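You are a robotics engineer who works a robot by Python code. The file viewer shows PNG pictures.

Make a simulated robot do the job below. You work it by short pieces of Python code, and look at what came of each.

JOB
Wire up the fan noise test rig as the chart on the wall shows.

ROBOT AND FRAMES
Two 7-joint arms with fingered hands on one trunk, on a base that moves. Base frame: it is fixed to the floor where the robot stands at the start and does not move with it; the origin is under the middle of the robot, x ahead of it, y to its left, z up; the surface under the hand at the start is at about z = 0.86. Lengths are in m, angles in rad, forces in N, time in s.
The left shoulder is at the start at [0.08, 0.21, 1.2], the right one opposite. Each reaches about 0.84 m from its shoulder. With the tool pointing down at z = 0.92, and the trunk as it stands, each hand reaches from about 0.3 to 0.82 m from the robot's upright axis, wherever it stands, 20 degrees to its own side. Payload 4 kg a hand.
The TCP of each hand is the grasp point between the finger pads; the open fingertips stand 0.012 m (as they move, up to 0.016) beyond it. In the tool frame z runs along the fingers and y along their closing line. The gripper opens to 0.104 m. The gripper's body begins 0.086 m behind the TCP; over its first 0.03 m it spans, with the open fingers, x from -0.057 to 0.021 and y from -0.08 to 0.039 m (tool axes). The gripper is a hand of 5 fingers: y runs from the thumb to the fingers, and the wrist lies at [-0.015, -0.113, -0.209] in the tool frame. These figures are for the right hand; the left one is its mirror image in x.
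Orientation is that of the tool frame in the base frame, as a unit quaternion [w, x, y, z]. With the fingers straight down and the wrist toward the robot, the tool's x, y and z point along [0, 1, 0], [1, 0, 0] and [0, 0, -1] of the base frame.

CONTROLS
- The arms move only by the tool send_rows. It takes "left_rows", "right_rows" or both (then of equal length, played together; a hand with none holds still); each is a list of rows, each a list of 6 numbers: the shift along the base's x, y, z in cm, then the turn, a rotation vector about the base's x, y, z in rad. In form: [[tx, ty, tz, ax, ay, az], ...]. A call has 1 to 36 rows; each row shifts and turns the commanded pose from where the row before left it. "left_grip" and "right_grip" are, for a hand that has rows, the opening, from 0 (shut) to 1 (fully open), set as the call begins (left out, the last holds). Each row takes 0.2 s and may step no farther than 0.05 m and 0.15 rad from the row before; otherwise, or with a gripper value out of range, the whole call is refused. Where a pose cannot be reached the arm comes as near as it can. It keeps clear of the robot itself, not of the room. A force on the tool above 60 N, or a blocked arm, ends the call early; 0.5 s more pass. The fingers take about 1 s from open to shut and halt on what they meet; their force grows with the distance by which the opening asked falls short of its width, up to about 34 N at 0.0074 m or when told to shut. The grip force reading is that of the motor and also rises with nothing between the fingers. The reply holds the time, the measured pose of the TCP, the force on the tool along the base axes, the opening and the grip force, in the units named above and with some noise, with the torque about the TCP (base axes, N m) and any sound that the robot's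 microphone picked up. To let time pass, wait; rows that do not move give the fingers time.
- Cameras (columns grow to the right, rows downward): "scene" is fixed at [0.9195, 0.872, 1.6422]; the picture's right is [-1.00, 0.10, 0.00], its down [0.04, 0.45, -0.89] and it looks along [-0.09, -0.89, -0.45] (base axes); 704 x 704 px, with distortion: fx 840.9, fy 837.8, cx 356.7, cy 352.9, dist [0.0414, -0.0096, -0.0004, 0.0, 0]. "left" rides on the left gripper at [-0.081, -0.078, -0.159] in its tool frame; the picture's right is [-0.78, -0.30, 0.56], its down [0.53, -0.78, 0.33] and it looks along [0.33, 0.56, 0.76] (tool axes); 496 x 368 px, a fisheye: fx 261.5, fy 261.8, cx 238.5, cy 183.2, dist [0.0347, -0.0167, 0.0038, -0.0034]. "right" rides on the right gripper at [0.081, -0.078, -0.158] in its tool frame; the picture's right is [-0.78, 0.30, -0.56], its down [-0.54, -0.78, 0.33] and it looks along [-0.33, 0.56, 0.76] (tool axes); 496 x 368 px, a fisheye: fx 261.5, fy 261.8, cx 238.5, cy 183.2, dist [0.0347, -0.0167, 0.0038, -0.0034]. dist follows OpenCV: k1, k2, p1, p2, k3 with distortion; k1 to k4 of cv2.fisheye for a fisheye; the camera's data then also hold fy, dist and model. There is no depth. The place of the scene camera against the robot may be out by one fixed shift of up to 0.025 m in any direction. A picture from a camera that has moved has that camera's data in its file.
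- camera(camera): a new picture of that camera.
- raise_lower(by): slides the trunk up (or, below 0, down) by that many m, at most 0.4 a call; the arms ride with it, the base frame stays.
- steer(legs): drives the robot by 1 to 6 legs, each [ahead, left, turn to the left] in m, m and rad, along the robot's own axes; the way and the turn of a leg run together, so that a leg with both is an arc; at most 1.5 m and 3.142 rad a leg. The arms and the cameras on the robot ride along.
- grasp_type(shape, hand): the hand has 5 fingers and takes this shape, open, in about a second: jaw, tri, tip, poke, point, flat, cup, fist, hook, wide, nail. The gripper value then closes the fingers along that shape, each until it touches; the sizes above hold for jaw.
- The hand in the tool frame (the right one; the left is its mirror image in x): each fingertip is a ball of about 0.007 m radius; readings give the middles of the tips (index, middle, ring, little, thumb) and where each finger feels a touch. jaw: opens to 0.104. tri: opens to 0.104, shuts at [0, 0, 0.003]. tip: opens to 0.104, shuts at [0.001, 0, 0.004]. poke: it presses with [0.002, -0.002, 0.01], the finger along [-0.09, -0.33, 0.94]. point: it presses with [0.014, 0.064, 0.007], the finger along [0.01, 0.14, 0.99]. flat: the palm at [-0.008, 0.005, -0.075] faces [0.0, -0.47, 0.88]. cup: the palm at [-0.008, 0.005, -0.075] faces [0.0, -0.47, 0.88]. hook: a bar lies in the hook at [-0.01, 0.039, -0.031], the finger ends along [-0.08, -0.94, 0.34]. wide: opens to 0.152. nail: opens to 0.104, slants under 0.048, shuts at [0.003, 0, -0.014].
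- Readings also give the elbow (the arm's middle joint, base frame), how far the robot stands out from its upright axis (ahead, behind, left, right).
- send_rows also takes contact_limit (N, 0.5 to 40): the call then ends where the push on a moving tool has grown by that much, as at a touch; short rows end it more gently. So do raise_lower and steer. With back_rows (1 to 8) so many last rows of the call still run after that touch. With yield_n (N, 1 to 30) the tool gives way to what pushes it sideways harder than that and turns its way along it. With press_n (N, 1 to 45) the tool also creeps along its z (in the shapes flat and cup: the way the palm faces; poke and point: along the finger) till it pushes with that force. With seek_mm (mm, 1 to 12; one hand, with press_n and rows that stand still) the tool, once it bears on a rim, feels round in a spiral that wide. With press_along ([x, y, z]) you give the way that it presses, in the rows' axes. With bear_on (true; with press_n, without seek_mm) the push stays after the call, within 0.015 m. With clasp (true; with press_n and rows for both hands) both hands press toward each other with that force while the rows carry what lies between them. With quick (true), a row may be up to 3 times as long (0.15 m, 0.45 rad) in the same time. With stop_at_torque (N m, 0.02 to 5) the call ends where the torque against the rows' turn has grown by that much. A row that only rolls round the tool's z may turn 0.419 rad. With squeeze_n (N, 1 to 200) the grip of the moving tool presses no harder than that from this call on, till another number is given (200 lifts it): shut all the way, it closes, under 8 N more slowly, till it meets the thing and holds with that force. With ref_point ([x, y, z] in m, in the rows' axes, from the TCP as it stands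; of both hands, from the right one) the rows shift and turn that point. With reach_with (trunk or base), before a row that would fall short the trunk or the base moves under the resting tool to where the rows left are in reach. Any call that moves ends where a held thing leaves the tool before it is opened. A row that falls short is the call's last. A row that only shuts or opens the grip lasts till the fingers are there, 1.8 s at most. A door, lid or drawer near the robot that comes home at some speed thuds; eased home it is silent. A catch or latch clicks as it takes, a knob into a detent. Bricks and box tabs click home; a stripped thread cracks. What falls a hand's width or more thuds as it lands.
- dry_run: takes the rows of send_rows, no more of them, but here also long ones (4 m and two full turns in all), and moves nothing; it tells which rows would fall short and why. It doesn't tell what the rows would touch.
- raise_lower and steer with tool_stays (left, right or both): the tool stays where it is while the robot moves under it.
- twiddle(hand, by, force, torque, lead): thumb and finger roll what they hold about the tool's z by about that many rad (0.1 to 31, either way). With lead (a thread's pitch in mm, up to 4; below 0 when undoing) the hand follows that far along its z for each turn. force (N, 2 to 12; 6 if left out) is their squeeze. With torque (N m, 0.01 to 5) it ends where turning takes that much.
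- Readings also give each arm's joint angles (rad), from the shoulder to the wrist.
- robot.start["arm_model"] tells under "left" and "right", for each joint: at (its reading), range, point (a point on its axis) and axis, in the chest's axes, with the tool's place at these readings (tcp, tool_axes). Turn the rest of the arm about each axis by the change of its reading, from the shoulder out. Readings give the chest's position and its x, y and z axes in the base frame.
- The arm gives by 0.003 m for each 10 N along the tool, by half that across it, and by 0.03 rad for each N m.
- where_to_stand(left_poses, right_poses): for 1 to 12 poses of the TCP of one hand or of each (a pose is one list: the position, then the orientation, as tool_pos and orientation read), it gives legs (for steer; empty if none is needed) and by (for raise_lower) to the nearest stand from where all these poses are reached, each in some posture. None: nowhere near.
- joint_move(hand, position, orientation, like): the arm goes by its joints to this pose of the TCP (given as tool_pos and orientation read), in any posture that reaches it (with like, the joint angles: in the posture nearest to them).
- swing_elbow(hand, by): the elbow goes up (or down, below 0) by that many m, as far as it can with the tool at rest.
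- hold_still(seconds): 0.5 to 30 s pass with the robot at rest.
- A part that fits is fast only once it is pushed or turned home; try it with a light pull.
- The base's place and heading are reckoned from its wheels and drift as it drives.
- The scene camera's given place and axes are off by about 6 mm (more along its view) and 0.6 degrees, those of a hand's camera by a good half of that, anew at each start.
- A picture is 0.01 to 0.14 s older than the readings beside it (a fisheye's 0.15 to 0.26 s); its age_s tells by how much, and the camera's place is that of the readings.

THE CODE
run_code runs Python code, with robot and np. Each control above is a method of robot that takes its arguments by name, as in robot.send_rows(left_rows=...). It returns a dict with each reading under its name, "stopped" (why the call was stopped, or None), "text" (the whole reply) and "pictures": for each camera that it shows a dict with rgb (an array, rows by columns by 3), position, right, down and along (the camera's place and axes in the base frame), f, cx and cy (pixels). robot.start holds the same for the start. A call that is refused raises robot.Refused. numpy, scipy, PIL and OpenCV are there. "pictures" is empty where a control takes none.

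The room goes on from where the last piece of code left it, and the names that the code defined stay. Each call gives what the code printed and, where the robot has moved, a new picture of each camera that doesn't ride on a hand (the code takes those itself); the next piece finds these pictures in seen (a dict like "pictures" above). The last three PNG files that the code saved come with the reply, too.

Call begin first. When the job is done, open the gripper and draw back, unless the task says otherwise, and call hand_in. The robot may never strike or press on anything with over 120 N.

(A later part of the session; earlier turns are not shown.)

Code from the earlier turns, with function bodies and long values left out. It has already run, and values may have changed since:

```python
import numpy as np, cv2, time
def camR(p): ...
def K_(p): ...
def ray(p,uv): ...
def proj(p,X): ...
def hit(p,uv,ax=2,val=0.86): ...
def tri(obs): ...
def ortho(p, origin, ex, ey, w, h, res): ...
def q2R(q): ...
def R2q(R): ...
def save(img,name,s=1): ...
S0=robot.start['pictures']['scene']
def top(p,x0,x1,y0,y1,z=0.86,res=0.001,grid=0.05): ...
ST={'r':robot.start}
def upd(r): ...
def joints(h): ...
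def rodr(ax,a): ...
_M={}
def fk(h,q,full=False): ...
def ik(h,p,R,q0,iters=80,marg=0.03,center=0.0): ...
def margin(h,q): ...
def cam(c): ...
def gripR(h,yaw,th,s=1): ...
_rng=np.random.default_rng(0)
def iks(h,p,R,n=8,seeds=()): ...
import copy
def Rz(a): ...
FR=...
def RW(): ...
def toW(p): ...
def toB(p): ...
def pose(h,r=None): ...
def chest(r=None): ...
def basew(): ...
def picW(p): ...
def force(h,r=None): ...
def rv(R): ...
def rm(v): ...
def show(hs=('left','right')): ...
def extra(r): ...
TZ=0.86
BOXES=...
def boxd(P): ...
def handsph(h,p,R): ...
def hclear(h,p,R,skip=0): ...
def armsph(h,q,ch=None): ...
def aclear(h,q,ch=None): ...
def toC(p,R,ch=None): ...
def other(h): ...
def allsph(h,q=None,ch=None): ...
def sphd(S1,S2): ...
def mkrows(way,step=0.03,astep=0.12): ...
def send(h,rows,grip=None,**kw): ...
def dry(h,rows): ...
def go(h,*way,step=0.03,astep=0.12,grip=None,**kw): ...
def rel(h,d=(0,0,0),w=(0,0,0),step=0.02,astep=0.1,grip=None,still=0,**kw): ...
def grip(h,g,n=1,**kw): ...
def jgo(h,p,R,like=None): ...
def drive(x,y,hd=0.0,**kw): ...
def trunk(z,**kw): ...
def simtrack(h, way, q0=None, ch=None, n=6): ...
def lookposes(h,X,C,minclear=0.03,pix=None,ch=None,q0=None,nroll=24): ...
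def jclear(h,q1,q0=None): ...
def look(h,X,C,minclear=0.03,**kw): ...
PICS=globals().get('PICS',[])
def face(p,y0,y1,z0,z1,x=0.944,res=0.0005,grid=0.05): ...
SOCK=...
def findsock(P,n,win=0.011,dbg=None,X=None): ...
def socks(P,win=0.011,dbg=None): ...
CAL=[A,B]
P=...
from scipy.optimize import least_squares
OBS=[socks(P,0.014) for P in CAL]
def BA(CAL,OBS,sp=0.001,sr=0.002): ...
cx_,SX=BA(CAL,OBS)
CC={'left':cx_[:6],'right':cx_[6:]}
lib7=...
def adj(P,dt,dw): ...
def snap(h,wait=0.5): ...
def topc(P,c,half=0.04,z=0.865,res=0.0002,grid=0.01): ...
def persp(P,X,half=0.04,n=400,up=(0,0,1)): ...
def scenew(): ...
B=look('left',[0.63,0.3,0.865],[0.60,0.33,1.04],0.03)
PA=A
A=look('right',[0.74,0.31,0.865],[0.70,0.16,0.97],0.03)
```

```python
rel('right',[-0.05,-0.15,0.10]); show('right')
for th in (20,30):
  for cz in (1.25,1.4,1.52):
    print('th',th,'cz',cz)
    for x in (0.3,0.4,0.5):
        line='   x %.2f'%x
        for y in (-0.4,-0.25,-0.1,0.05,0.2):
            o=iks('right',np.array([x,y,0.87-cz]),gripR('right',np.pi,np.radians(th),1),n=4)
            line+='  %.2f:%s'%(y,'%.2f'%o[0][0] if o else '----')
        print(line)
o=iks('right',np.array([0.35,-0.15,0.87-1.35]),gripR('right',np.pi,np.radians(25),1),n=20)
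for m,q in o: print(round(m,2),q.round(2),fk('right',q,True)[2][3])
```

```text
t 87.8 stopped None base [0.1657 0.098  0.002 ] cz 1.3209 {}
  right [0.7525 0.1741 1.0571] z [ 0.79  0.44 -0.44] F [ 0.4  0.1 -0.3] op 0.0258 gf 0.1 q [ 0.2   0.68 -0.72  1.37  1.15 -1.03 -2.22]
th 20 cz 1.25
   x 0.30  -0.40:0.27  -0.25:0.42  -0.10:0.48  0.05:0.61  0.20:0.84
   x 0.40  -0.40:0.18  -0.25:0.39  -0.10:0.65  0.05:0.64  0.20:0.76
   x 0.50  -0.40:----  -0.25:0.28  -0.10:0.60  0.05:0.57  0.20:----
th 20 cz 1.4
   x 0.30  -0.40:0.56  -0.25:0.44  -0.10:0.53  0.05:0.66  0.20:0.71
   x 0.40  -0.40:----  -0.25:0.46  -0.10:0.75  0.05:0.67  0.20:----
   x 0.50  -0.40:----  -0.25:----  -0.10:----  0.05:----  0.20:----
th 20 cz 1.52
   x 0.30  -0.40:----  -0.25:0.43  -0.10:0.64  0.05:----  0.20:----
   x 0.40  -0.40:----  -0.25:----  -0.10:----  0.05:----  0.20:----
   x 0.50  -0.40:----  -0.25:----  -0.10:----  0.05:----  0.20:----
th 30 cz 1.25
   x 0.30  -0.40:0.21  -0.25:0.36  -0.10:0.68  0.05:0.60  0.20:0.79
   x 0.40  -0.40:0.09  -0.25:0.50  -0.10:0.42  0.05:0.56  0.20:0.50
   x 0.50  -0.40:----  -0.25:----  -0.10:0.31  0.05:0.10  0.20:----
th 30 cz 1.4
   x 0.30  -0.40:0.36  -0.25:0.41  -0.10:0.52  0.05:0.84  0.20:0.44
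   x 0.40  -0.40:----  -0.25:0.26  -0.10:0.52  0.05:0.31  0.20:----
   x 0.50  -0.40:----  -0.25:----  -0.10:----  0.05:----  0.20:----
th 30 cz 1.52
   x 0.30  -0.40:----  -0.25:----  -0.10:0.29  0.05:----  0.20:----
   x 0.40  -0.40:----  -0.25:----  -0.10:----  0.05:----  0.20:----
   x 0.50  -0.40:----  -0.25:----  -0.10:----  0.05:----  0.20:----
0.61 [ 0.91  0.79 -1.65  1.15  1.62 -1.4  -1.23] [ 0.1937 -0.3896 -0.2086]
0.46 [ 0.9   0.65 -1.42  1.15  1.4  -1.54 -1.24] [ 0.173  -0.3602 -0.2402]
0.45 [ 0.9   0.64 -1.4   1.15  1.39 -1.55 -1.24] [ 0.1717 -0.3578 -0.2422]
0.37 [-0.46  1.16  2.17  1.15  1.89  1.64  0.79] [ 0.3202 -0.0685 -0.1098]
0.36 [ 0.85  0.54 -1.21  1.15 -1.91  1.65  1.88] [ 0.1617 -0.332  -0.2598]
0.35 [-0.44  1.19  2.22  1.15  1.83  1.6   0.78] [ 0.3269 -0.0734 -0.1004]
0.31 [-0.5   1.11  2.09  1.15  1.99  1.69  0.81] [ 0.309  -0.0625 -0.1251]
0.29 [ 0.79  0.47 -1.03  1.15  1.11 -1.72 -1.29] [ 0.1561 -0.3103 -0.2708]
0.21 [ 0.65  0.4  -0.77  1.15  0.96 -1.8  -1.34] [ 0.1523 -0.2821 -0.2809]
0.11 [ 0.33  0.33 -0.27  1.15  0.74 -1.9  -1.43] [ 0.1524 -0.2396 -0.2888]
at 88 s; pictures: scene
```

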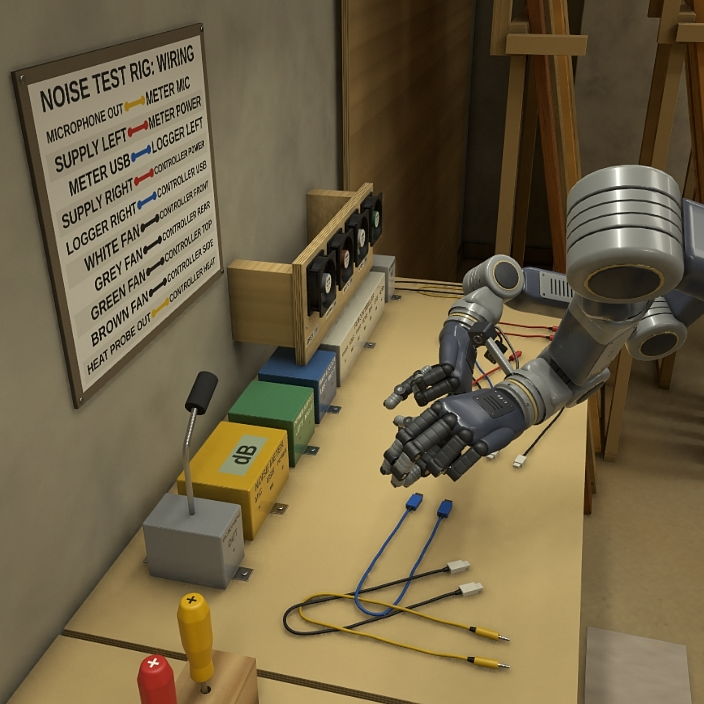

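```python
lib8=r'''
def fakech(x,y,z,hd=0.0): return np.array([x,y,z]),Rz(hd)
def yawpath(h,p0,yaw0,p1,yaw1,th,s=1,th1=None):
    n=max(1,int(np.ceil(abs(yaw1-yaw0)/0.6))); th1=th if th1 is None else th1
    return [(np.array(p0)+(np.array(p1)-p0)*t,gripR(h,yaw0+(yaw1-yaw0)*t,th+(th1-th)*t,s)) for t in np.linspace(0,1,n+1)]
def bodyclear(h,q):
    # distance of elbow, forearm and hand from my own column (chest frame)
    p,R,ps,_=fk(h,q,True); P=np.array([ps[3],(ps[3]+ps[5])/2,ps[5],p]); return (np.hypot(P[:,0],P[:,1])-0.22).min()
def planway(h,way,ch,n=5,seeds=()):
    res=[]; seen_=[]
    for m0,q in iks(h,*toC(*way[0],ch),n=n,seeds=seeds):
        if any(np.linalg.norm(q-s)<0.5 for s in seen_): continue
        seen_.append(q)
        if aclear(h,q,ch)<0.02 or bodyclear(h,q)<0: continue
        m,c,q1=simtrack(h,way,q,ch)
        if m>0: res.append((round(min(m,m0),2),q,q1,aclear(h,q,ch)))
    res.sort(key=lambda t:-t[0]); return res
def search(h,way,xs=(0.21,),ys=(0,),zs=(1.22,1.32),hds=(0,),n=4,top=4):
    out=[]
    for x in xs:
        for y in ys:
            for z in zs:
                for hd in hds:
                    r=planway(h,way,fakech(x,y,z,hd),n)
                    if r: out.append((r[0][0],(round(x,3),round(y,3),z,hd),r[0][1],r[0][2],r[0][3]))
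    out.sort(key=lambda t:-t[0])
    for o in out[:top]: print('  plan',h,o[0],tuple(float(v) for v in o[1]),o[2].round(2),o[3].round(2),'armclear %.3f'%o[4])
    if not out: print('  no plan',h)
    return out
'''
open('lib8.py','w').write(lib8); exec(lib8)
A=look('right',[0.25,0.1,0.7],[0.5,-0.35,1.15],0.08)
if A: save(A['rgb'],'a.png',2)
th=np.radians(30); h='left'
pk=np.array([0.603,0.386,0.868])
way=[(pk,gripR(h,-np.pi,th))]+yawpath(h,pk+[0,0,0.05],-np.pi,[0.80,0.3165,0.91],0,th)+[(np.array([0.926,0.3165,0.90]),gripR(h,0,th))]
t=time.time(); out=search(h,way,xs=(0.21,0.25),ys=(0.05,0.12,0.2,0.28),zs=(1.2,1.3),top=10); print(time.time()-t)
```

```text
plan left 0.24 (0.25, 0.2, 1.3, 0.0) [ 0.94  0.88 -1.59  1.17  1.69 -1.57 -1.17] [-0.28  0.94 -0.5   0.5  -0.42 -1.4   2.42] armclear 0.069
  plan left 0.19 (0.21, 0.05, 1.2, 0.0) [ 0.98  1.31 -1.75  0.93 -1.03  1.76  1.7 ] [ 0.26  1.15 -1.16  0.78  0.19 -1.45  2.26] armclear 0.069
  plan left 0.14 (0.21, 0.05, 1.3, 0.0) [ 0.84  1.19 -1.95  0.64 -0.94  1.63  1.47] [ 0.11  1.   -0.92  0.51 -0.08 -1.21  2.31] armclear 0.069
  plan left 0.14 (0.25, 0.05, 1.2, 0.0) [ 1.08  1.46 -2.02  1.13 -0.81  1.6   1.66] [ 0.36  1.04 -1.13  1.04  0.09 -1.58  2.25] armclear 0.069
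  plan left 0.13 (0.21, 0.12, 1.2, 0.0) [ 0.95  1.12 -1.48  1.1   1.87 -1.79 -1.2 ] [-0.04  1.05 -0.64  0.69 -0.25 -1.5   2.18] armclear 0.069
  plan left 0.12 (0.25, 0.05, 1.3, 0.0) [ 1.04  1.08 -1.75  0.87  1.89 -1.68 -1.56] [ 0.18  0.8  -0.73  0.82 -0.3  -1.33  2.22] armclear 0.069
  plan left 0.09 (0.21, 0.12, 1.3, 0.0) [ 0.83  1.14 -1.87  0.84 -1.03  1.53  1.67] [-0.1   1.04 -0.8   0.37 -0.15 -1.24  2.38] armclear 0.069
  plan left 0.09 (0.25, 0.2, 1.2, 0.0) [-0.42  1.53  2.11  1.4  -1.62 -1.84 -2.38] [-0.76  1.52  2.08  0.78  0.34  0.91 -0.88] armclear 0.069
  plan left 0.08 (0.25, 0.12, 1.3, 0.0) [ 0.97  0.71 -1.14  1.05  1.31 -1.9  -1.37] [-0.03  0.84 -0.64  0.72 -0.35 -1.39  2.31] armclear 0.069
  plan left 0.05 (0.21, 0.2, 1.2, 0.0) [ 0.84  1.29 -1.78  1.22 -0.97  1.48  2.03] [-0.2   1.2  -0.93  0.46  0.04 -1.5   2.37] armclear 0.069
4.7033326625823975
at 92 s; pictures: scene, a.png
```

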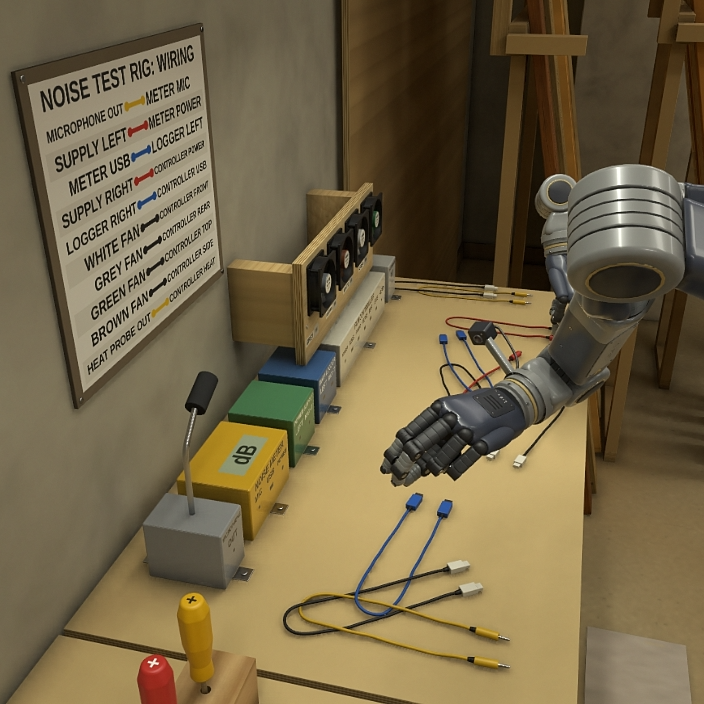

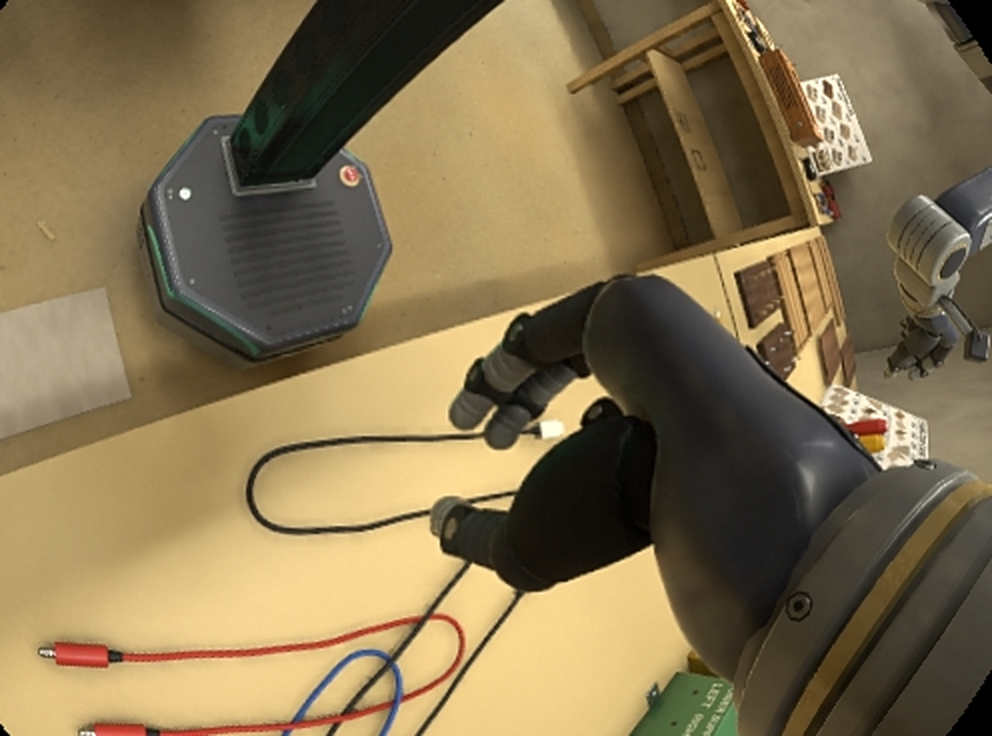

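```python
lib9=r'''
def jsafe(h,p,R,q=None,need=0.025):
    # joint move, checked against my model of the room; by way of a high pose if need be
    if q is None:
        o=iks(h,*toC(p,R),n=5,seeds=[joints(h)]); o=[(np.linalg.norm(x-joints(h))-2*min(m,0.5),x) for m,x in o if aclear(h,x)>0.03]; o.sort(key=lambda t:t[0]); q=o[0][1]
    else:
        q,e=ik(h,*toC(p,R),q,iters=40); assert e<2e-3,e
    c,o=jclear(h,q)
    if c<need or o<0.02: raise RuntimeError('jsafe: clearance %.3f other %.3f'%(c,o))
    return jgo(h,p,R,q)
def parkpose(h,dz=-0.17):
    sg=1 if h=='left' else -1; cp,cR=chest(); b=basew()
    p=cp+Rz(b[2])@np.array([0.33,0.42*sg,0]); p[2]=max(cp[2]+dz,1.08)
    return p,gripR(h,b[2]-sg*1.2,0.45)
def park(h):
    p,R=parkpose(h); sg=1 if h=='left' else -1
    q0=_M['right'][0].copy() if h=='right' else np.array([1.4,1.17,-0.46,1.74,1.2,-1.8,-0.1])
    o=iks(h,*toC(p,R),n=5,seeds=[joints(h)]); o=[(np.linalg.norm(x-joints(h))-3*min(m,0.5),x) for m,x in o if aclear(h,x)>0.05 and bodyclear(h,x)>0]; o.sort(key=lambda t:t[0])
    for _,q in o:
        c,oo=jclear(h,q)
        if c>0.025 and oo>0.02:
            try: return jgo(h,p,R,q)
            except robot.Refused as e: print('refused',e)
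    raise RuntimeError('no park')
def reloc(Ps,win=0.016,verbose=True):
    # shift and turn the working frame so that the sockets seen fall on their places
    obs=[]
    for P in Ps:
        for n,f in socks(P,win).items(): obs.append((P,n,f[0]))
    if len(obs)<2: print('reloc: too few',len(obs)); return None
    b=basew(); c=np.array([b[0],b[1],0])
    def mv(P,x):
        Q=dict(P); R=Rz(x[3]); Q['position']=R@(P['position']-c)+c+x[:3]; Q['right'],Q['down'],Q['along']=(R@camR(P)).T; return Q
    def res(x): return np.concatenate([(proj(mv(P,x),SOCK[n])[0]-uv)/0.7 for P,n,uv in obs]+[x/np.array([0.01,0.01,0.0005,0.012])])
    s=least_squares(res,np.zeros(4),loss='soft_l1',x_scale=0.001); x=s.x
    FR['phi']-=x[3]; FR['t']=Rz(x[3])@(FR['t']-c)+c+x[:3]
    for P in Ps: P.update(mv(P,x)); P['tool']={k:pose(k,P['r']) for k in('left','right')}
    if verbose: print('reloc n=%d'%len(obs),(x*1000).round(1),'rms px %.2f'%(np.sqrt(np.mean(s.fun[:2*len(obs)]**2))*0.7))
    return x
def pnp(P,win=0.006,sp=0.0012,sr=0.002,verbose=False):
    o=socks(P,win)
    if not o: return P,0
    X=np.array([SOCK[n] for n in o]); uv=np.array([o[n][0] for n in o])
    s=least_squares(lambda x:np.r_[((proj(adj(P,x[:3],x[3:]),X)-uv)/0.12).ravel(),x[:3]/sp,x[3:]/sr],np.zeros(6),loss='soft_l1',x_scale=0.001)
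    if verbose: print('pnp',P['hand'],list(o),(camR(P)@s.x[:3]*1000).round(1),(s.x[3:]*1000).round(1))
    return adj(P,s.x[:3],s.x[3:]),len(o)
'''
open('lib9.py','w').write(lib9); exec(lib9)
park('right'); park('left'); show()
out=search(h,way,xs=(0.27,),ys=(0.1,0.14,0.17),zs=(1.27,1.33),n=6,top=6)
```

```text
refused it found no way there; nothing moved
Traceback (most recent call last):
  File "code16", line 49, in <module>
    park('right'); park('left'); show()
                   ~~~~^^^^^^^^
RuntimeError: no park
at 98 s; pictures: scene
```

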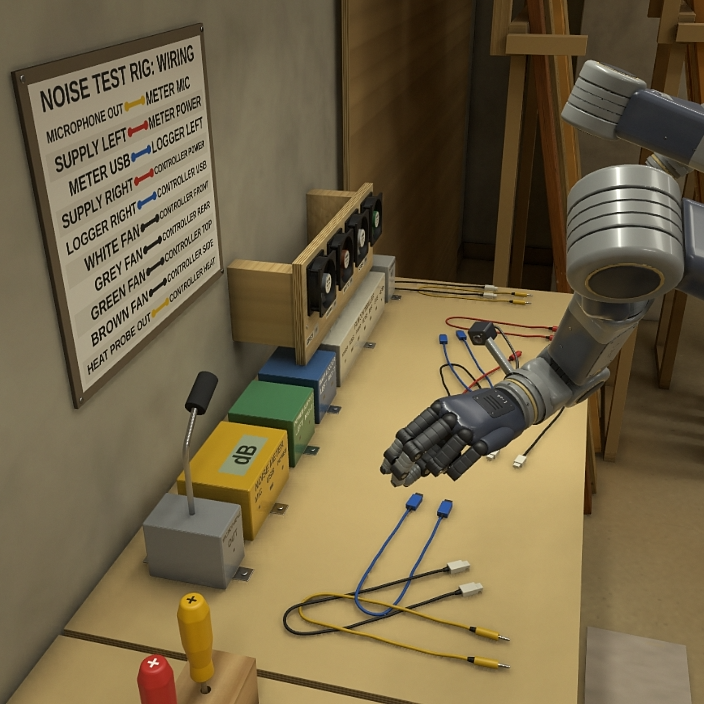

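```python
lib10=r'''
def qpose(h,q,ch=None):
    cp,cR=ch or chest(); p,R=fk(h,q); return cp+cR@p,cR@R
def selfclear(h,q):
    S,r=allsph(h,q,(np.zeros(3),np.eye(3))); keep=np.r_[np.arange(14),np.arange(17,22)]
    lo=np.array([-0.28,-0.2,-1.5]);hi=np.array([0.11,0.2,0.22]); v=np.maximum(lo-S,S-hi)
    return (np.linalg.norm(np.maximum(v,0),axis=1)+np.minimum(v.max(1),0)-r)[keep].min()
def segclear(h,q0,q1,O):
    c=9; n=max(3,int(np.abs(q1-q0).max()/0.15))
    for t in np.linspace(0,1,n+1)[1:]:
        q=q0+(q1-q0)*t; S=allsph(h,q); c=min(c,(boxd(S[0])-S[1]).min(),sphd(S,O)+0.01,selfclear(h,q)+0.02)
    return c
def jpath(h,q1,need=0.045):
    q0=joints(h); O=allsph(other(h)); rg=_M[h][1]
    def pc(q): S=allsph(h,q); return min((boxd(S[0])-S[1]).min(),sphd(S,O)+0.01,selfclear(h,q)+0.02)
    need=min(need,pc(q0)-0.004,pc(q1)-0.004); assert need>0.008,('tight',pc(q0),pc(q1))
    path=None
    if segclear(h,q0,q1,O)>need: path=[q0,q1]
    else:
        best=None
        for k in range(150):
            v=np.clip((q0+q1)/2+_rng.normal(0,0.15+k*0.005,7)*np.array([1,1,1,1,.6,1,.3]),rg[:,0]+0.1,rg[:,1]-0.1); L=np.linalg.norm(v-q0)+np.linalg.norm(v-q1)
            if (best is None or L<best[0]) and pc(v)>need+0.02 and segclear(h,q0,v,O)>need and segclear(h,v,q1,O)>need: best=(L,v)
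            if best and k>40: break
        assert best,'no joint path'
        path=[q0,best[1],q1]
    for a,b in zip(path[:-1],path[1:]):
        n=max(1,int(np.ceil(np.abs(b-a).max()/1.1)))
        for t in np.linspace(0,1,n+1)[1:]:
            q=a+(b-a)*t
            try: r=jgo(h,*qpose(h,q),q)
            except robot.Refused as e:
                print('   refused',h,q.round(2),e)
                if t==1 and b is path[-1]: raise
                continue
            if r['stopped']: raise RuntimeError('stopped')
    d=np.abs(joints(h)-q1).max()
    if d>0.4: print('   posture differs by %.2f'%d)
def jto(h,p,R,q):
    q,e=ik(h,*toC(p,R),q,iters=40); assert e<2e-3,e
    jpath(h,q)
    p1,R1=pose(h)
    if np.linalg.norm(p1-p)>0.002 or np.linalg.norm(rv(R@R1.T))>0.01: go(h,(p,R))
QPARK=np.array([1.15,0.75,-0.75,1.75,0.5,-1.2,0.3])
def park(h): jpath(h,QPARK)
'''
open('lib10.py','w').write(lib10); exec(lib10)
show()
for hh in ('left','right'):
    p,R,ps,_=fk(hh,QPARK,True); print(p,R[:,2],'elbow',ps[3],'wrist',ps[5],selfclear(hh,QPARK))
```

```text
t 98.3 stopped None base [0.1657 0.098  0.002 ] cz 1.3205 {}
  left [0.7037 0.3849 1.1136] z [ 0.6   0.41 -0.69] F [ 0.8  0.5 -0.5] op 0.0256 gf 0.0 q [ 0.33  1.83 -2.42  1.84 -2.43  1.84 -0.2 ]
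  right [ 0.5013 -0.3209  1.1499] z [ 0.15  0.41 -0.9 ] F [ 0.5  0.7 -0.6] op 0.0258 gf 0.1 q [ 0.2   1.88  1.72  2.01 -1.24 -1.84 -1.63]
[ 0.5564  0.4397 -0.1754] [ 0.4129  0.     -0.9108] elbow [ 0.1447  0.3943 -0.2299] wrist [ 0.3691  0.4106 -0.0305] 0.13737817639384223
[ 0.5564 -0.4357 -0.1736] [ 0.4128 -0.0038 -0.9108] elbow [ 0.1448 -0.3905 -0.2283] wrist [ 0.3692 -0.4059 -0.0289] 0.1336644572612781
at 98 s; pictures: none, as the robot has not moved
```

```python
QPARK=np.array([1.6,0.45,-0.55,2.1,0.45,-1.6,0.3])
p,R,ps,_=fk('right',QPARK,True); print(p,R[:,2],'elbow',ps[3],'wrist',ps[5],selfclear('right',QPARK))
park('right'); park('left'); show()
out=search(h,way,xs=(0.27,),ys=(0.1,0.14,0.17),zs=(1.27,1.33),n=6,top=6)
```

```text
[ 0.3309 -0.5267 -0.206 ] [ 0.3242  0.0111 -0.9459] elbow [ 0.0644 -0.3229 -0.2767] wrist [ 0.1904 -0.4438 -0.032 ] 0.06293554347625652
   refused left [ 0.97  1.14 -1.49  1.97 -0.99  0.12  0.05] it found no way there; nothing moved
   posture differs by 1.93
t 115.5 stopped None base [0.1657 0.098  0.002 ] cz 1.3195 {}
  left [0.4968 0.6317 1.1081] z [ 0.33 -0.01 -0.95] F [-0.3  0.2  0.2] op 0.0256 gf 0.0 q [ 0.11  0.99  1.38  2.09 -0.27 -1.69 -0.74]
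  right [ 0.5046 -0.426   1.1106] z [ 0.32  0.01 -0.95] F [ 1.   0.1 -0.5] op 0.0258 gf 0.1 q [ 1.58  0.43 -0.52  2.11  0.44 -1.6   0.28]
  plan left 0.17 (0.27, 0.14, 1.27, 0.0) [ 1.04  1.24 -2.    1.26 -1.    1.39  1.82] [-0.    0.81 -0.7   0.9  -0.32 -1.54  2.29] armclear 0.069
  plan left 0.16 (0.27, 0.1, 1.27, 0.0) [-0.13  1.3   2.07  1.18 -1.6  -1.81 -2.52] [-0.65  1.45  2.21  0.97  0.23  0.58 -0.86] armclear 0.069
  plan left 0.16 (0.27, 0.17, 1.27, 0.0) [ 1.08  0.92 -1.62  1.3   1.71 -1.64 -1.14] [-0.15  0.82 -0.53  0.84 -0.43 -1.54  2.29] armclear 0.069
  plan left 0.14 (0.27, 0.1, 1.33, 0.0) [ 1.02  1.13 -2.03  1.   -1.03  1.43  1.62] [ 0.08  0.76 -0.78  0.79 -0.3  -1.36  2.36] armclear 0.069
  plan left 0.13 (0.27, 0.14, 1.33, 0.0) [ 0.98  1.12 -2.05  1.08 -1.02  1.35  1.7 ] [-0.06  0.79 -0.7   0.72 -0.34 -1.39  2.4 ] armclear 0.069
  plan left 0.11 (0.27, 0.17, 1.33, 0.0) [ 1.01  0.66 -1.34  1.13  1.36 -1.75 -1.29] [-0.17  0.81 -0.6   0.64 -0.39 -1.39  2.43] armclear 0.069
at 116 s; pictures: scene
```

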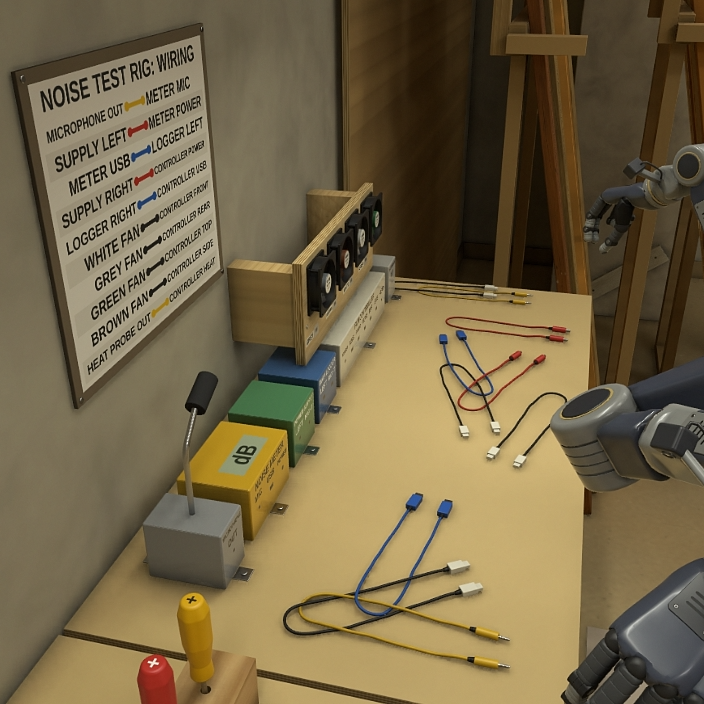

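```python
park('left'); show('left')
drive(0.26,0.17); trunk(1.29); show()
for hh in ('left','right'):
    r=upd(robot.grasp_type(shape='tip',hand=hh)); grip(hh,0.27)
print(ST['r']['left_fingertips'],ST['r']['right_fingertips'])
out=search('left',way,xs=(basew()[0],),ys=(basew()[1],),zs=(1.29,),n=10,top=6)
print(planway('left',way,chest(),n=14))
```

```text
posture differs by 1.95
t 118.0 stopped None base [0.1658 0.0981 0.002 ] cz 1.3195 {}
  left [0.4984 0.6324 1.1111] z [ 0.32 -0.02 -0.95] F [-0.3  0.1 -0.4] op 0.0256 gf 0.0 q [ 0.11  1.03  1.4   2.09 -0.31 -1.68 -0.77]
t 120.9 stopped None base [0.2612 0.1727 0.004 ] cz 1.2905 {}
  left [0.5893 0.705  1.0812] z [ 0.32 -0.01 -0.95] F [-0.4  0.8 -0.2] op 0.0256 gf 0.0 q [ 0.11  1.03  1.39  2.09 -0.31 -1.68 -0.77]
  right [ 0.5957 -0.3545  1.081 ] z [ 0.32  0.01 -0.95] F [ 0.5  0.1 -0.5] op 0.0258 gf 0.0 q [ 1.58  0.44 -0.53  2.11  0.44 -1.6   0.29]
[[-0.0001, 0.0204, 0.0041], [0.0086, -0.0034, -0.0465], [0.0241, -0.007, -0.0562], [0.0355, -0.0085, -0.0616], [-0.0004, -0.0213, 0.0035]] [[0.0, 0.0204, 0.0044], [-0.0088, -0.0041, -0.0474], [-0.0251, -0.0068, -0.0559], [-0.0362, -0.0081, -0.0629], [-0.0002, -0.0212, 0.0029]]
  plan left 0.22 (0.261, 0.173, 1.29, 0.0) [ 1.02  0.97 -1.71  1.22  1.8  -1.54 -1.2 ] [-0.17  0.85 -0.55  0.71 -0.41 -1.47  2.35] armclear 0.069
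[(np.float64(0.22), array([ 1.003 ,  1.0304, -1.788 ,  1.2124,  1.8893, -1.4846, -1.2258]), array([-0.1722,  0.8488, -0.551 ,  0.7141, -0.4065, -1.4664,  2.3456]), np.float64(0.06940685384807652)), (np.float64(0.21), array([ 1.0206,  0.8143, -1.4838,  1.2123,  1.5751, -1.6984, -1.1911]), array([-0.1719,  0.849 , -0.5519,  0.7141, -0.4058, -1.4665,  2.3459]), np.float64(0.06940492425578507)), (np.float64(0.17), array([ 0.9224,  1.2284, -2.0597,  1.2121, -0.9281,  1.2978,  1.8168]), array([-0.1469,  0.8616, -0.6292,  0.7141, -0.347 , -1.4748,  2.3671]), np.float64(0.06940730266815555)), (np.float64(0.03), array([-0.4152,  1.0677,  1.8388,  1.2127, -1.1366, -1.9771, -2.3484]), array([-0.7233,  1.3009,  2.0189,  0.7145,  0.4456,  0.8106, -0.8096]), np.float64(0.06944495734608533))]
at 127 s; pictures: scene
```

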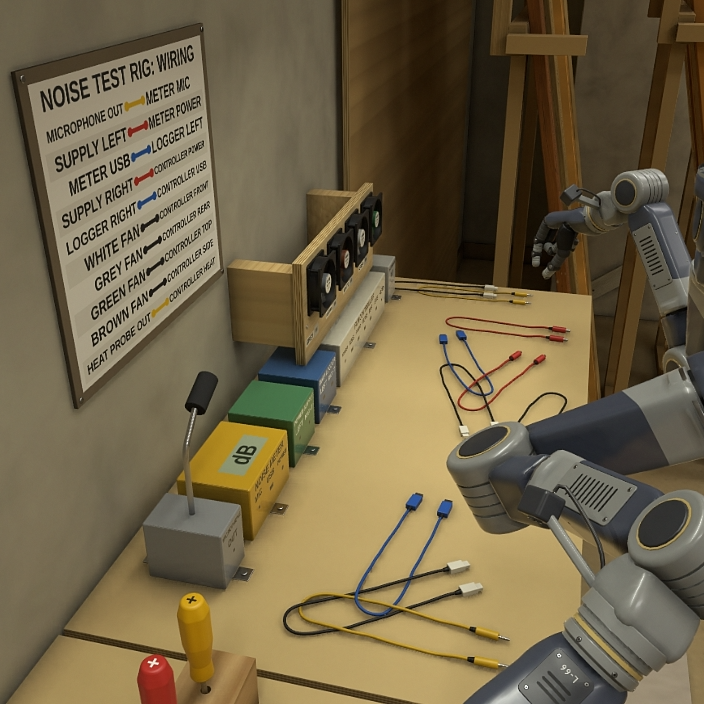

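```python
jpath('left',np.array([0.5,1.1,0.6,1.6,-0.1,-1.3,-0.5])); show('left')
jpath('left',np.array([0.9,1.1,-0.4,1.6,0.5,-1.3,-0.5])); show('left')
A=snap('left'); save(A['rgb'],'a.png',1.5)
```

```text
posture differs by 0.61
t 128.7 stopped None base [0.2612 0.1727 0.004 ] cz 1.2899 {}
  left [0.7337 0.8296 1.2751] z [ 0.44  0.42 -0.79] F [ 0.  -0.3 -0.3] op 0.0265 gf 0.1 q [ 0.18  1.52  1.21  1.59 -0.44 -1.17 -1.03]
   posture differs by 0.92
t 135.4 stopped None base [0.2612 0.1727 0.004 ] cz 1.2897 {}
  left [0.8437 0.6698 1.2886] z [ 0.48  0.51 -0.71] F [-0.3  0.1  0. ] op 0.0265 gf 0.0 q [ 1.42  1.71 -1.32  1.61  0.95 -0.75  0.18]
at 136 s; pictures: scene, a.png
```

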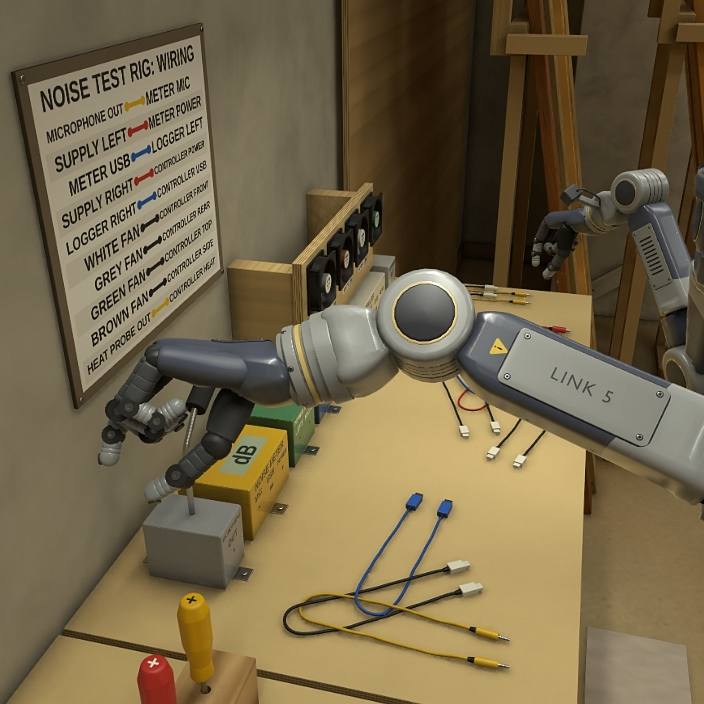

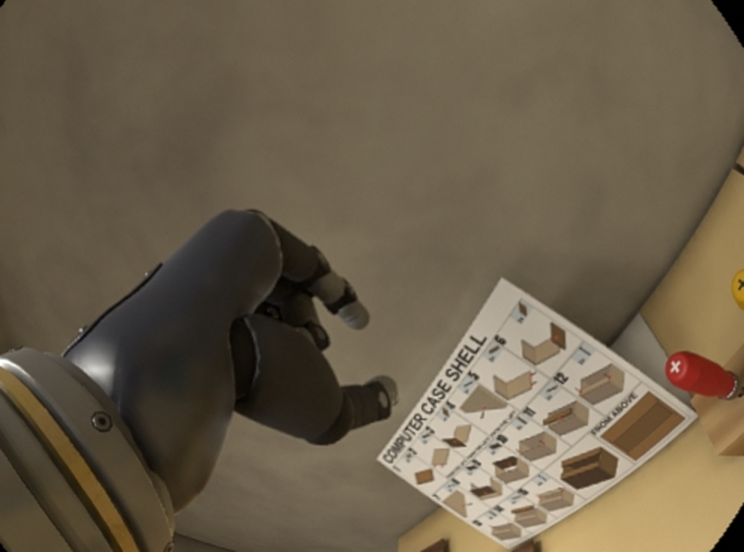

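```python
h='left'; Rg=gripR(h,-np.pi,th)
go(h,([0.66,0.50,1.12],gripR(h,-1.6,th))); show(h)
go(h,(pk+[0,0,0.12],Rg)); show(h)
go(h,(pk+[0,0,0.05],Rg)); show(h)
A=snap(h)
save(np.hstack([cv2.resize(A['rgb'],(992,736),interpolation=cv2.INTER_CUBIC),topc(A,[0.605,0.37],0.05,z=0.865,res=0.1/736)]),'a.png')
w=[pose(h),(pk,Rg)]+way[1:]
rows=mkrows(w,0.05,0.15); print(len(rows)); print(dry(h,rows)['text'])
```

```text
t 138.6 stopped None base [0.2612 0.1727 0.004 ] cz 1.2895 {}
  left [0.6616 0.501  1.1217] z [-0.02 -0.5  -0.87] F [-0.7 -0.1 -0.2] op 0.0265 gf 0.0 q [ 1.76  1.36 -1.38  1.88  1.85 -1.12  0.18]
t 142.3 stopped None base [0.2612 0.1727 0.004 ] cz 1.29 {}
  left [0.6036 0.385  0.9866] z [-0.51 -0.01 -0.86] F [0.2 0.4 0.1] op 0.0265 gf 0.1 q [ 1.07  1.16 -1.59  1.46  1.96 -1.66 -0.98]
t 143.4 stopped None base [0.2612 0.1727 0.004 ] cz 1.2905 {}
  left [0.6025 0.3862 0.9182] z [-0.5   0.01 -0.87] F [-0.2  0.8  0.7] op 0.0265 gf 0.0 q [ 1.06  1.06 -1.68  1.35  1.85 -1.59 -1.1 ]
29
every row is in reach
left fingertips at the last pose, as now bent (base frame): [[0.987, 0.015, 0.898], [0.947, 0.002, 0.937], [0.929, 0.006, 0.937], [0.917, 0.009, 0.937], [0.972, -0.025, 0.899]]
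at 144 s; pictures: scene, a.png
```

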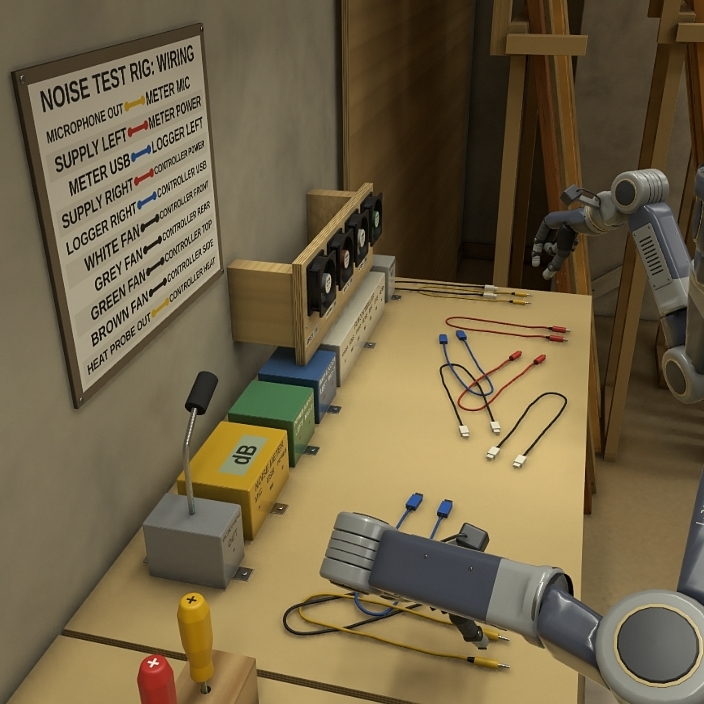

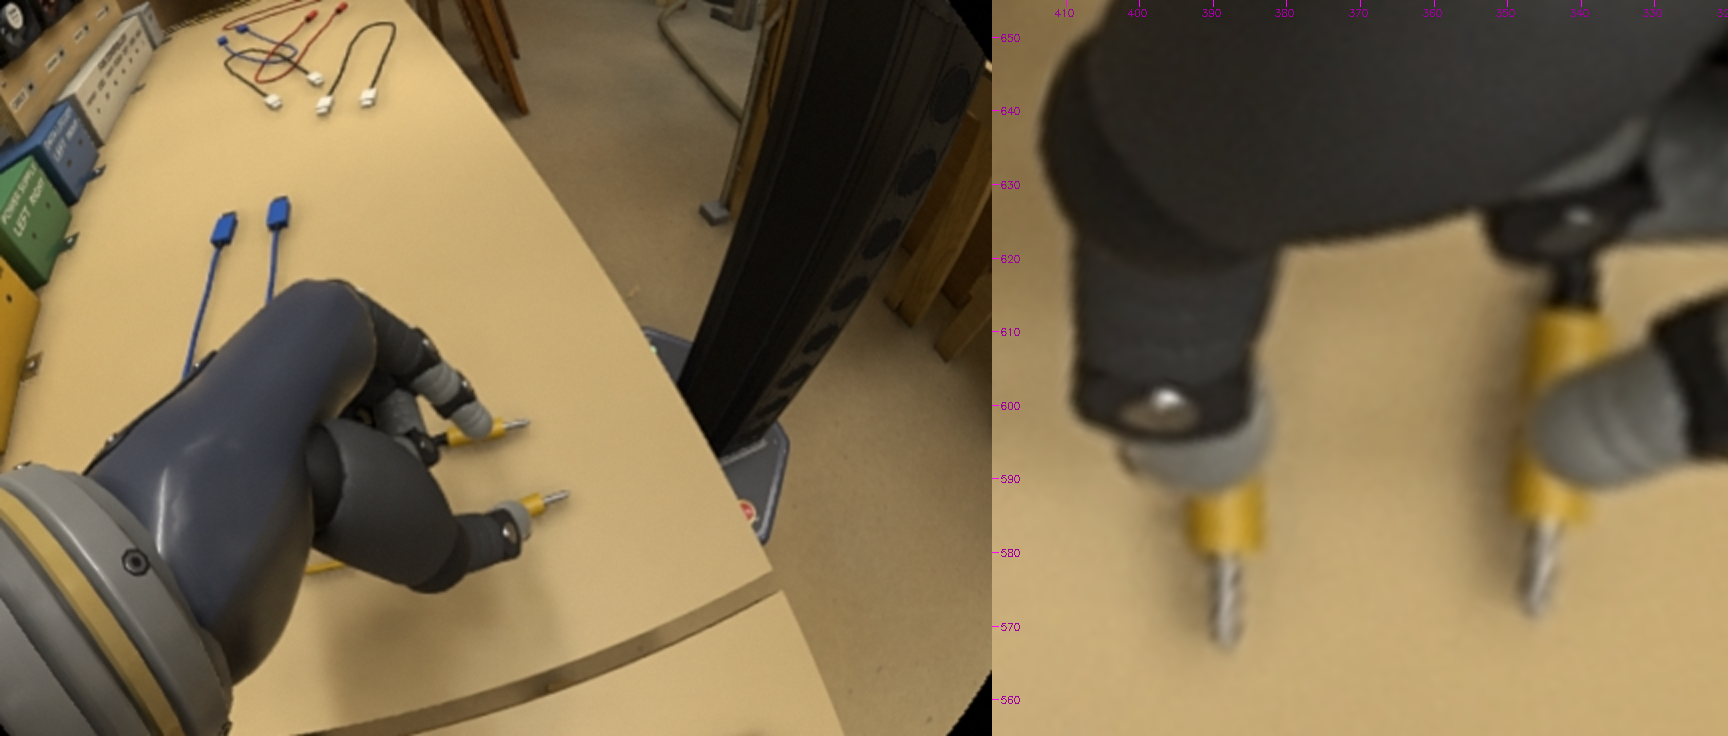

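```python
PIN=np.array([0,0,0.0037])
pk=np.array([0.594,0.388,0.867]); tcp=pk-Rg@PIN
go(h,(tcp+[0,0,0.012],Rg),step=0.015); show(h)
A=snap(h)
r=rel(h,[0,0,-0.02],step=0.002,contact_limit=2.5); show(h); print(r['text'])
B=snap(h)
save(np.hstack([topc(P,[0.6,0.385],0.035,z=0.865,res=0.07/600) for P in (A,B)]),'a.png')
```

```text
t 144.8 stopped None base [0.2612 0.1727 0.004 ] cz 1.2905 {}
  left [0.5958 0.3883 0.8824] z [-0.5  -0.   -0.86] F [-0.   0.3  0.9] op 0.0265 gf 0.0 q [ 1.06  0.99 -1.71  1.28  1.81 -1.56 -1.18]
   [left_touch: [-, -, -, -, [0.0051, -0.0238, 0.0121]] | stopped in row 7 (left hand): the force on the tool changed by as much as was asked; the commanded pose now lies on the row's line, as far along as the tool got]
   STOP stopped in row 7 (left hand): the force on the tool changed by as much as was asked; the commanded pose now lies on the row's line, as far along as the tool got
t 147.3 stopped stopped in row 7 (left hand): the force on the tool changed by as much as was asked; the commanded pose now lies on the row's line, as far along as the tool got base [0.2612 0.1727 0.004 ] cz 1.289 {}
  left [0.5954 0.3883 0.8731] z [-0.5   0.   -0.87] F [0.5 0.4 1.6] op 0.0266 gf 0.1 q [ 1.06  0.99 -1.73  1.25  1.82 -1.54 -1.2 ]
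time_s: 147.3
left_tool_pos: [0.69, 0.171, 0.8731]
left_orientation: [-0.044, 0.952, -0.161, -0.256]
left_contact_force: [0.6, 0.2, 1.6]
left_moment: [0.02, 0.0, -0.02]
left_opening: 0.0266
left_grip_force: 0.1
left_shape: tip
left_fingertips: [[-0.0001, 0.0204, 0.0041], [0.0086, -0.0034, -0.0465], [0.0241, -0.007, -0.0562], [0.0355, -0.0085, -0.0616], [-0.0004, -0.0213, 0.0035]]
left_touch: [-, -, -, -, [0.0051, -0.0238, 0.0121]]
left_joint angles: [1.056, 0.988, -1.733, 1.255, 1.817, -1.541, -1.203]
left_elbow: [0.6222, 0.4307, 1.1241]
right_tool_pos: [0.4477, -0.5314, 1.0795]
right_orientation: [0.067, 0.978, 0.134, 0.148]
right_contact_force: [0.9, 0.0, 0.5]
right_moment: [0.01, 0.02, 0.01]
right_opening: 0.0262
right_grip_force: 0.1
right_shape: tip
right_fingertips: [[0.0, 0.0209, 0.0034], [-0.0088, -0.0041, -0.0474], [-0.0251, -0.0068, -0.0559], [-0.0362, -0.0081, -0.0629], [0.0005, -0.0219, 0.0037]]
right_joint angles: [1.576, 0.435, -0.522, 2.108, 0.436, -1.604, 0.286]
right_elbow: [0.262, -0.2536, 1.0113]
left joints allow a turn about the tool's z of: [1.92, -4.189]
trunk travel left (down, up): [-0.664, 0.176]
robot x, y, heading: [0.3034, 0.0772, -0.331]
stands out: [0.504, 0.27, 0.51, 0.582]
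chest position: [0.3031, 0.0752, 1.289]
chest axes: [[0.9464, -0.3229, -0.0017], [0.3229, 0.9464, 0.0002], [0.0016, -0.0008, 1.0]]
stopped in row 7 (left hand): the force on the tool changed by as much as was asked; the commanded pose now lies on the row's line, as far along as the tool got
at 148 s; pictures: scene, a.png
```

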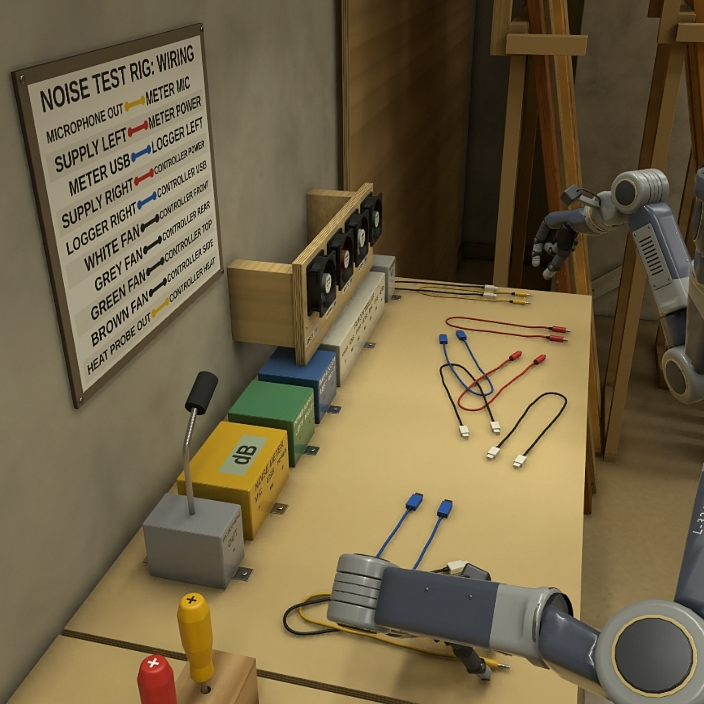

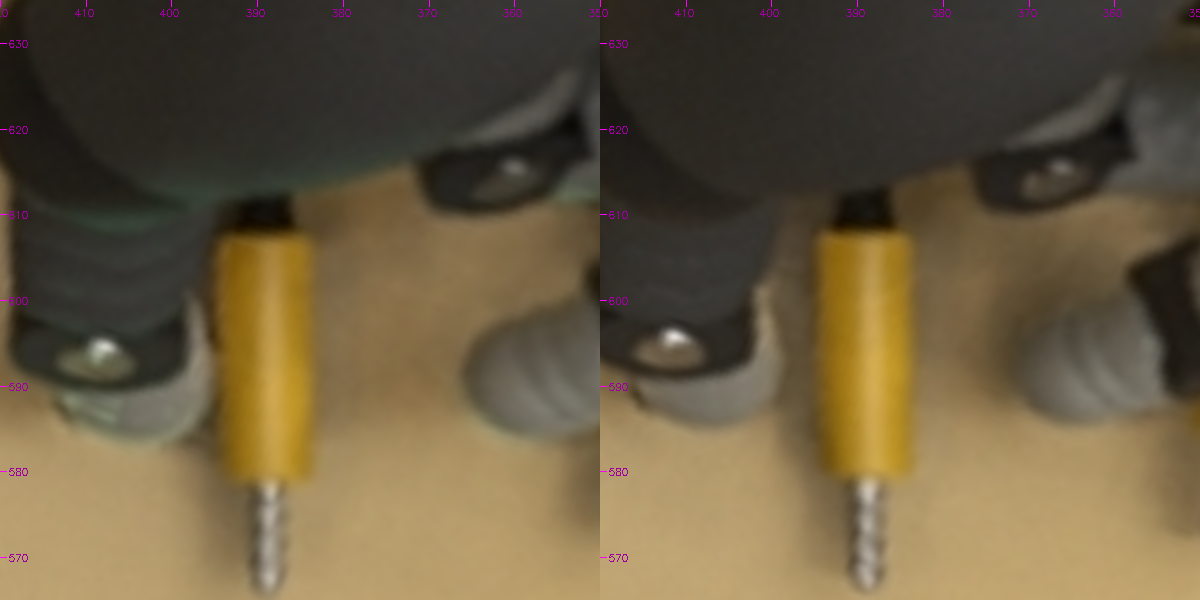

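```python
def tips(h):
    r=ST['r']; t=np.array(r[h+'_fingertips']); print('   tips',t[0],t[4],'touch',r.get(h+'_touch'),'op',r[h+'_opening'],'gf',r[h+'_grip_force'])
r=grip(h,0.0,n=2,squeeze_n=10,press_n=2.5,press_along=[0,0,-1]); show(h); tips(h)
A=snap(h)
r=rel(h,[0,0,0.02],step=0.005); show(h); tips(h)
B=snap(h)
p,R=pose(h)
save(np.hstack([topc(A,[0.6,0.385],0.035,z=0.865,res=0.07/600),topc(B,[0.6,0.385],0.035,z=0.885,res=0.07/600)]),'a.png')
S=scenew(); save(persp(S,p,0.05,500),'b.png')
```

```text
[left_touch: [[-0.0006, 0.0015, 0.0067], -, -, -, [0.0009, -0.0073, 0.006]]]
t 149.5 stopped None base [0.2612 0.1727 0.004 ] cz 1.289 {}
  left [0.5951 0.3887 0.8734] z [-0.5  -0.   -0.87] F [0.1 0.1 3.1] op 0.0023 gf 5.1 q [ 1.06  0.99 -1.73  1.25  1.82 -1.54 -1.2 ]
   tips [-0.0012  0.0043  0.0036] [-0.0011 -0.0122  0.0034] touch [[-0.0006, 0.0015, 0.0067], None, None, None, [0.0009, -0.0073, 0.006]] op 0.0023 gf 5.1
   [stopped in row 4 (left hand): the held thing left the tool; the commanded pose is now the measured one]
   STOP stopped in row 4 (left hand): the held thing left the tool; the commanded pose is now the measured one
t 151.1 stopped stopped in row 4 (left hand): the held thing left the tool; the commanded pose is now the measured one base [0.2612 0.1727 0.004 ] cz 1.2889 {}
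  left [0.5947 0.3876 0.8819] z [-0.5  -0.   -0.87] F [-0.3  0.5 -0.9] op 0.0 gf 7.4 q [ 1.07  1.   -1.72  1.28  1.82 -1.56 -1.18]
   tips [-0.002   0.0052  0.0041] [ 0.0002 -0.0066  0.0042] touch None op 0.0 gf 7.4
at 152 s; pictures: scene, a.png, b.png
```

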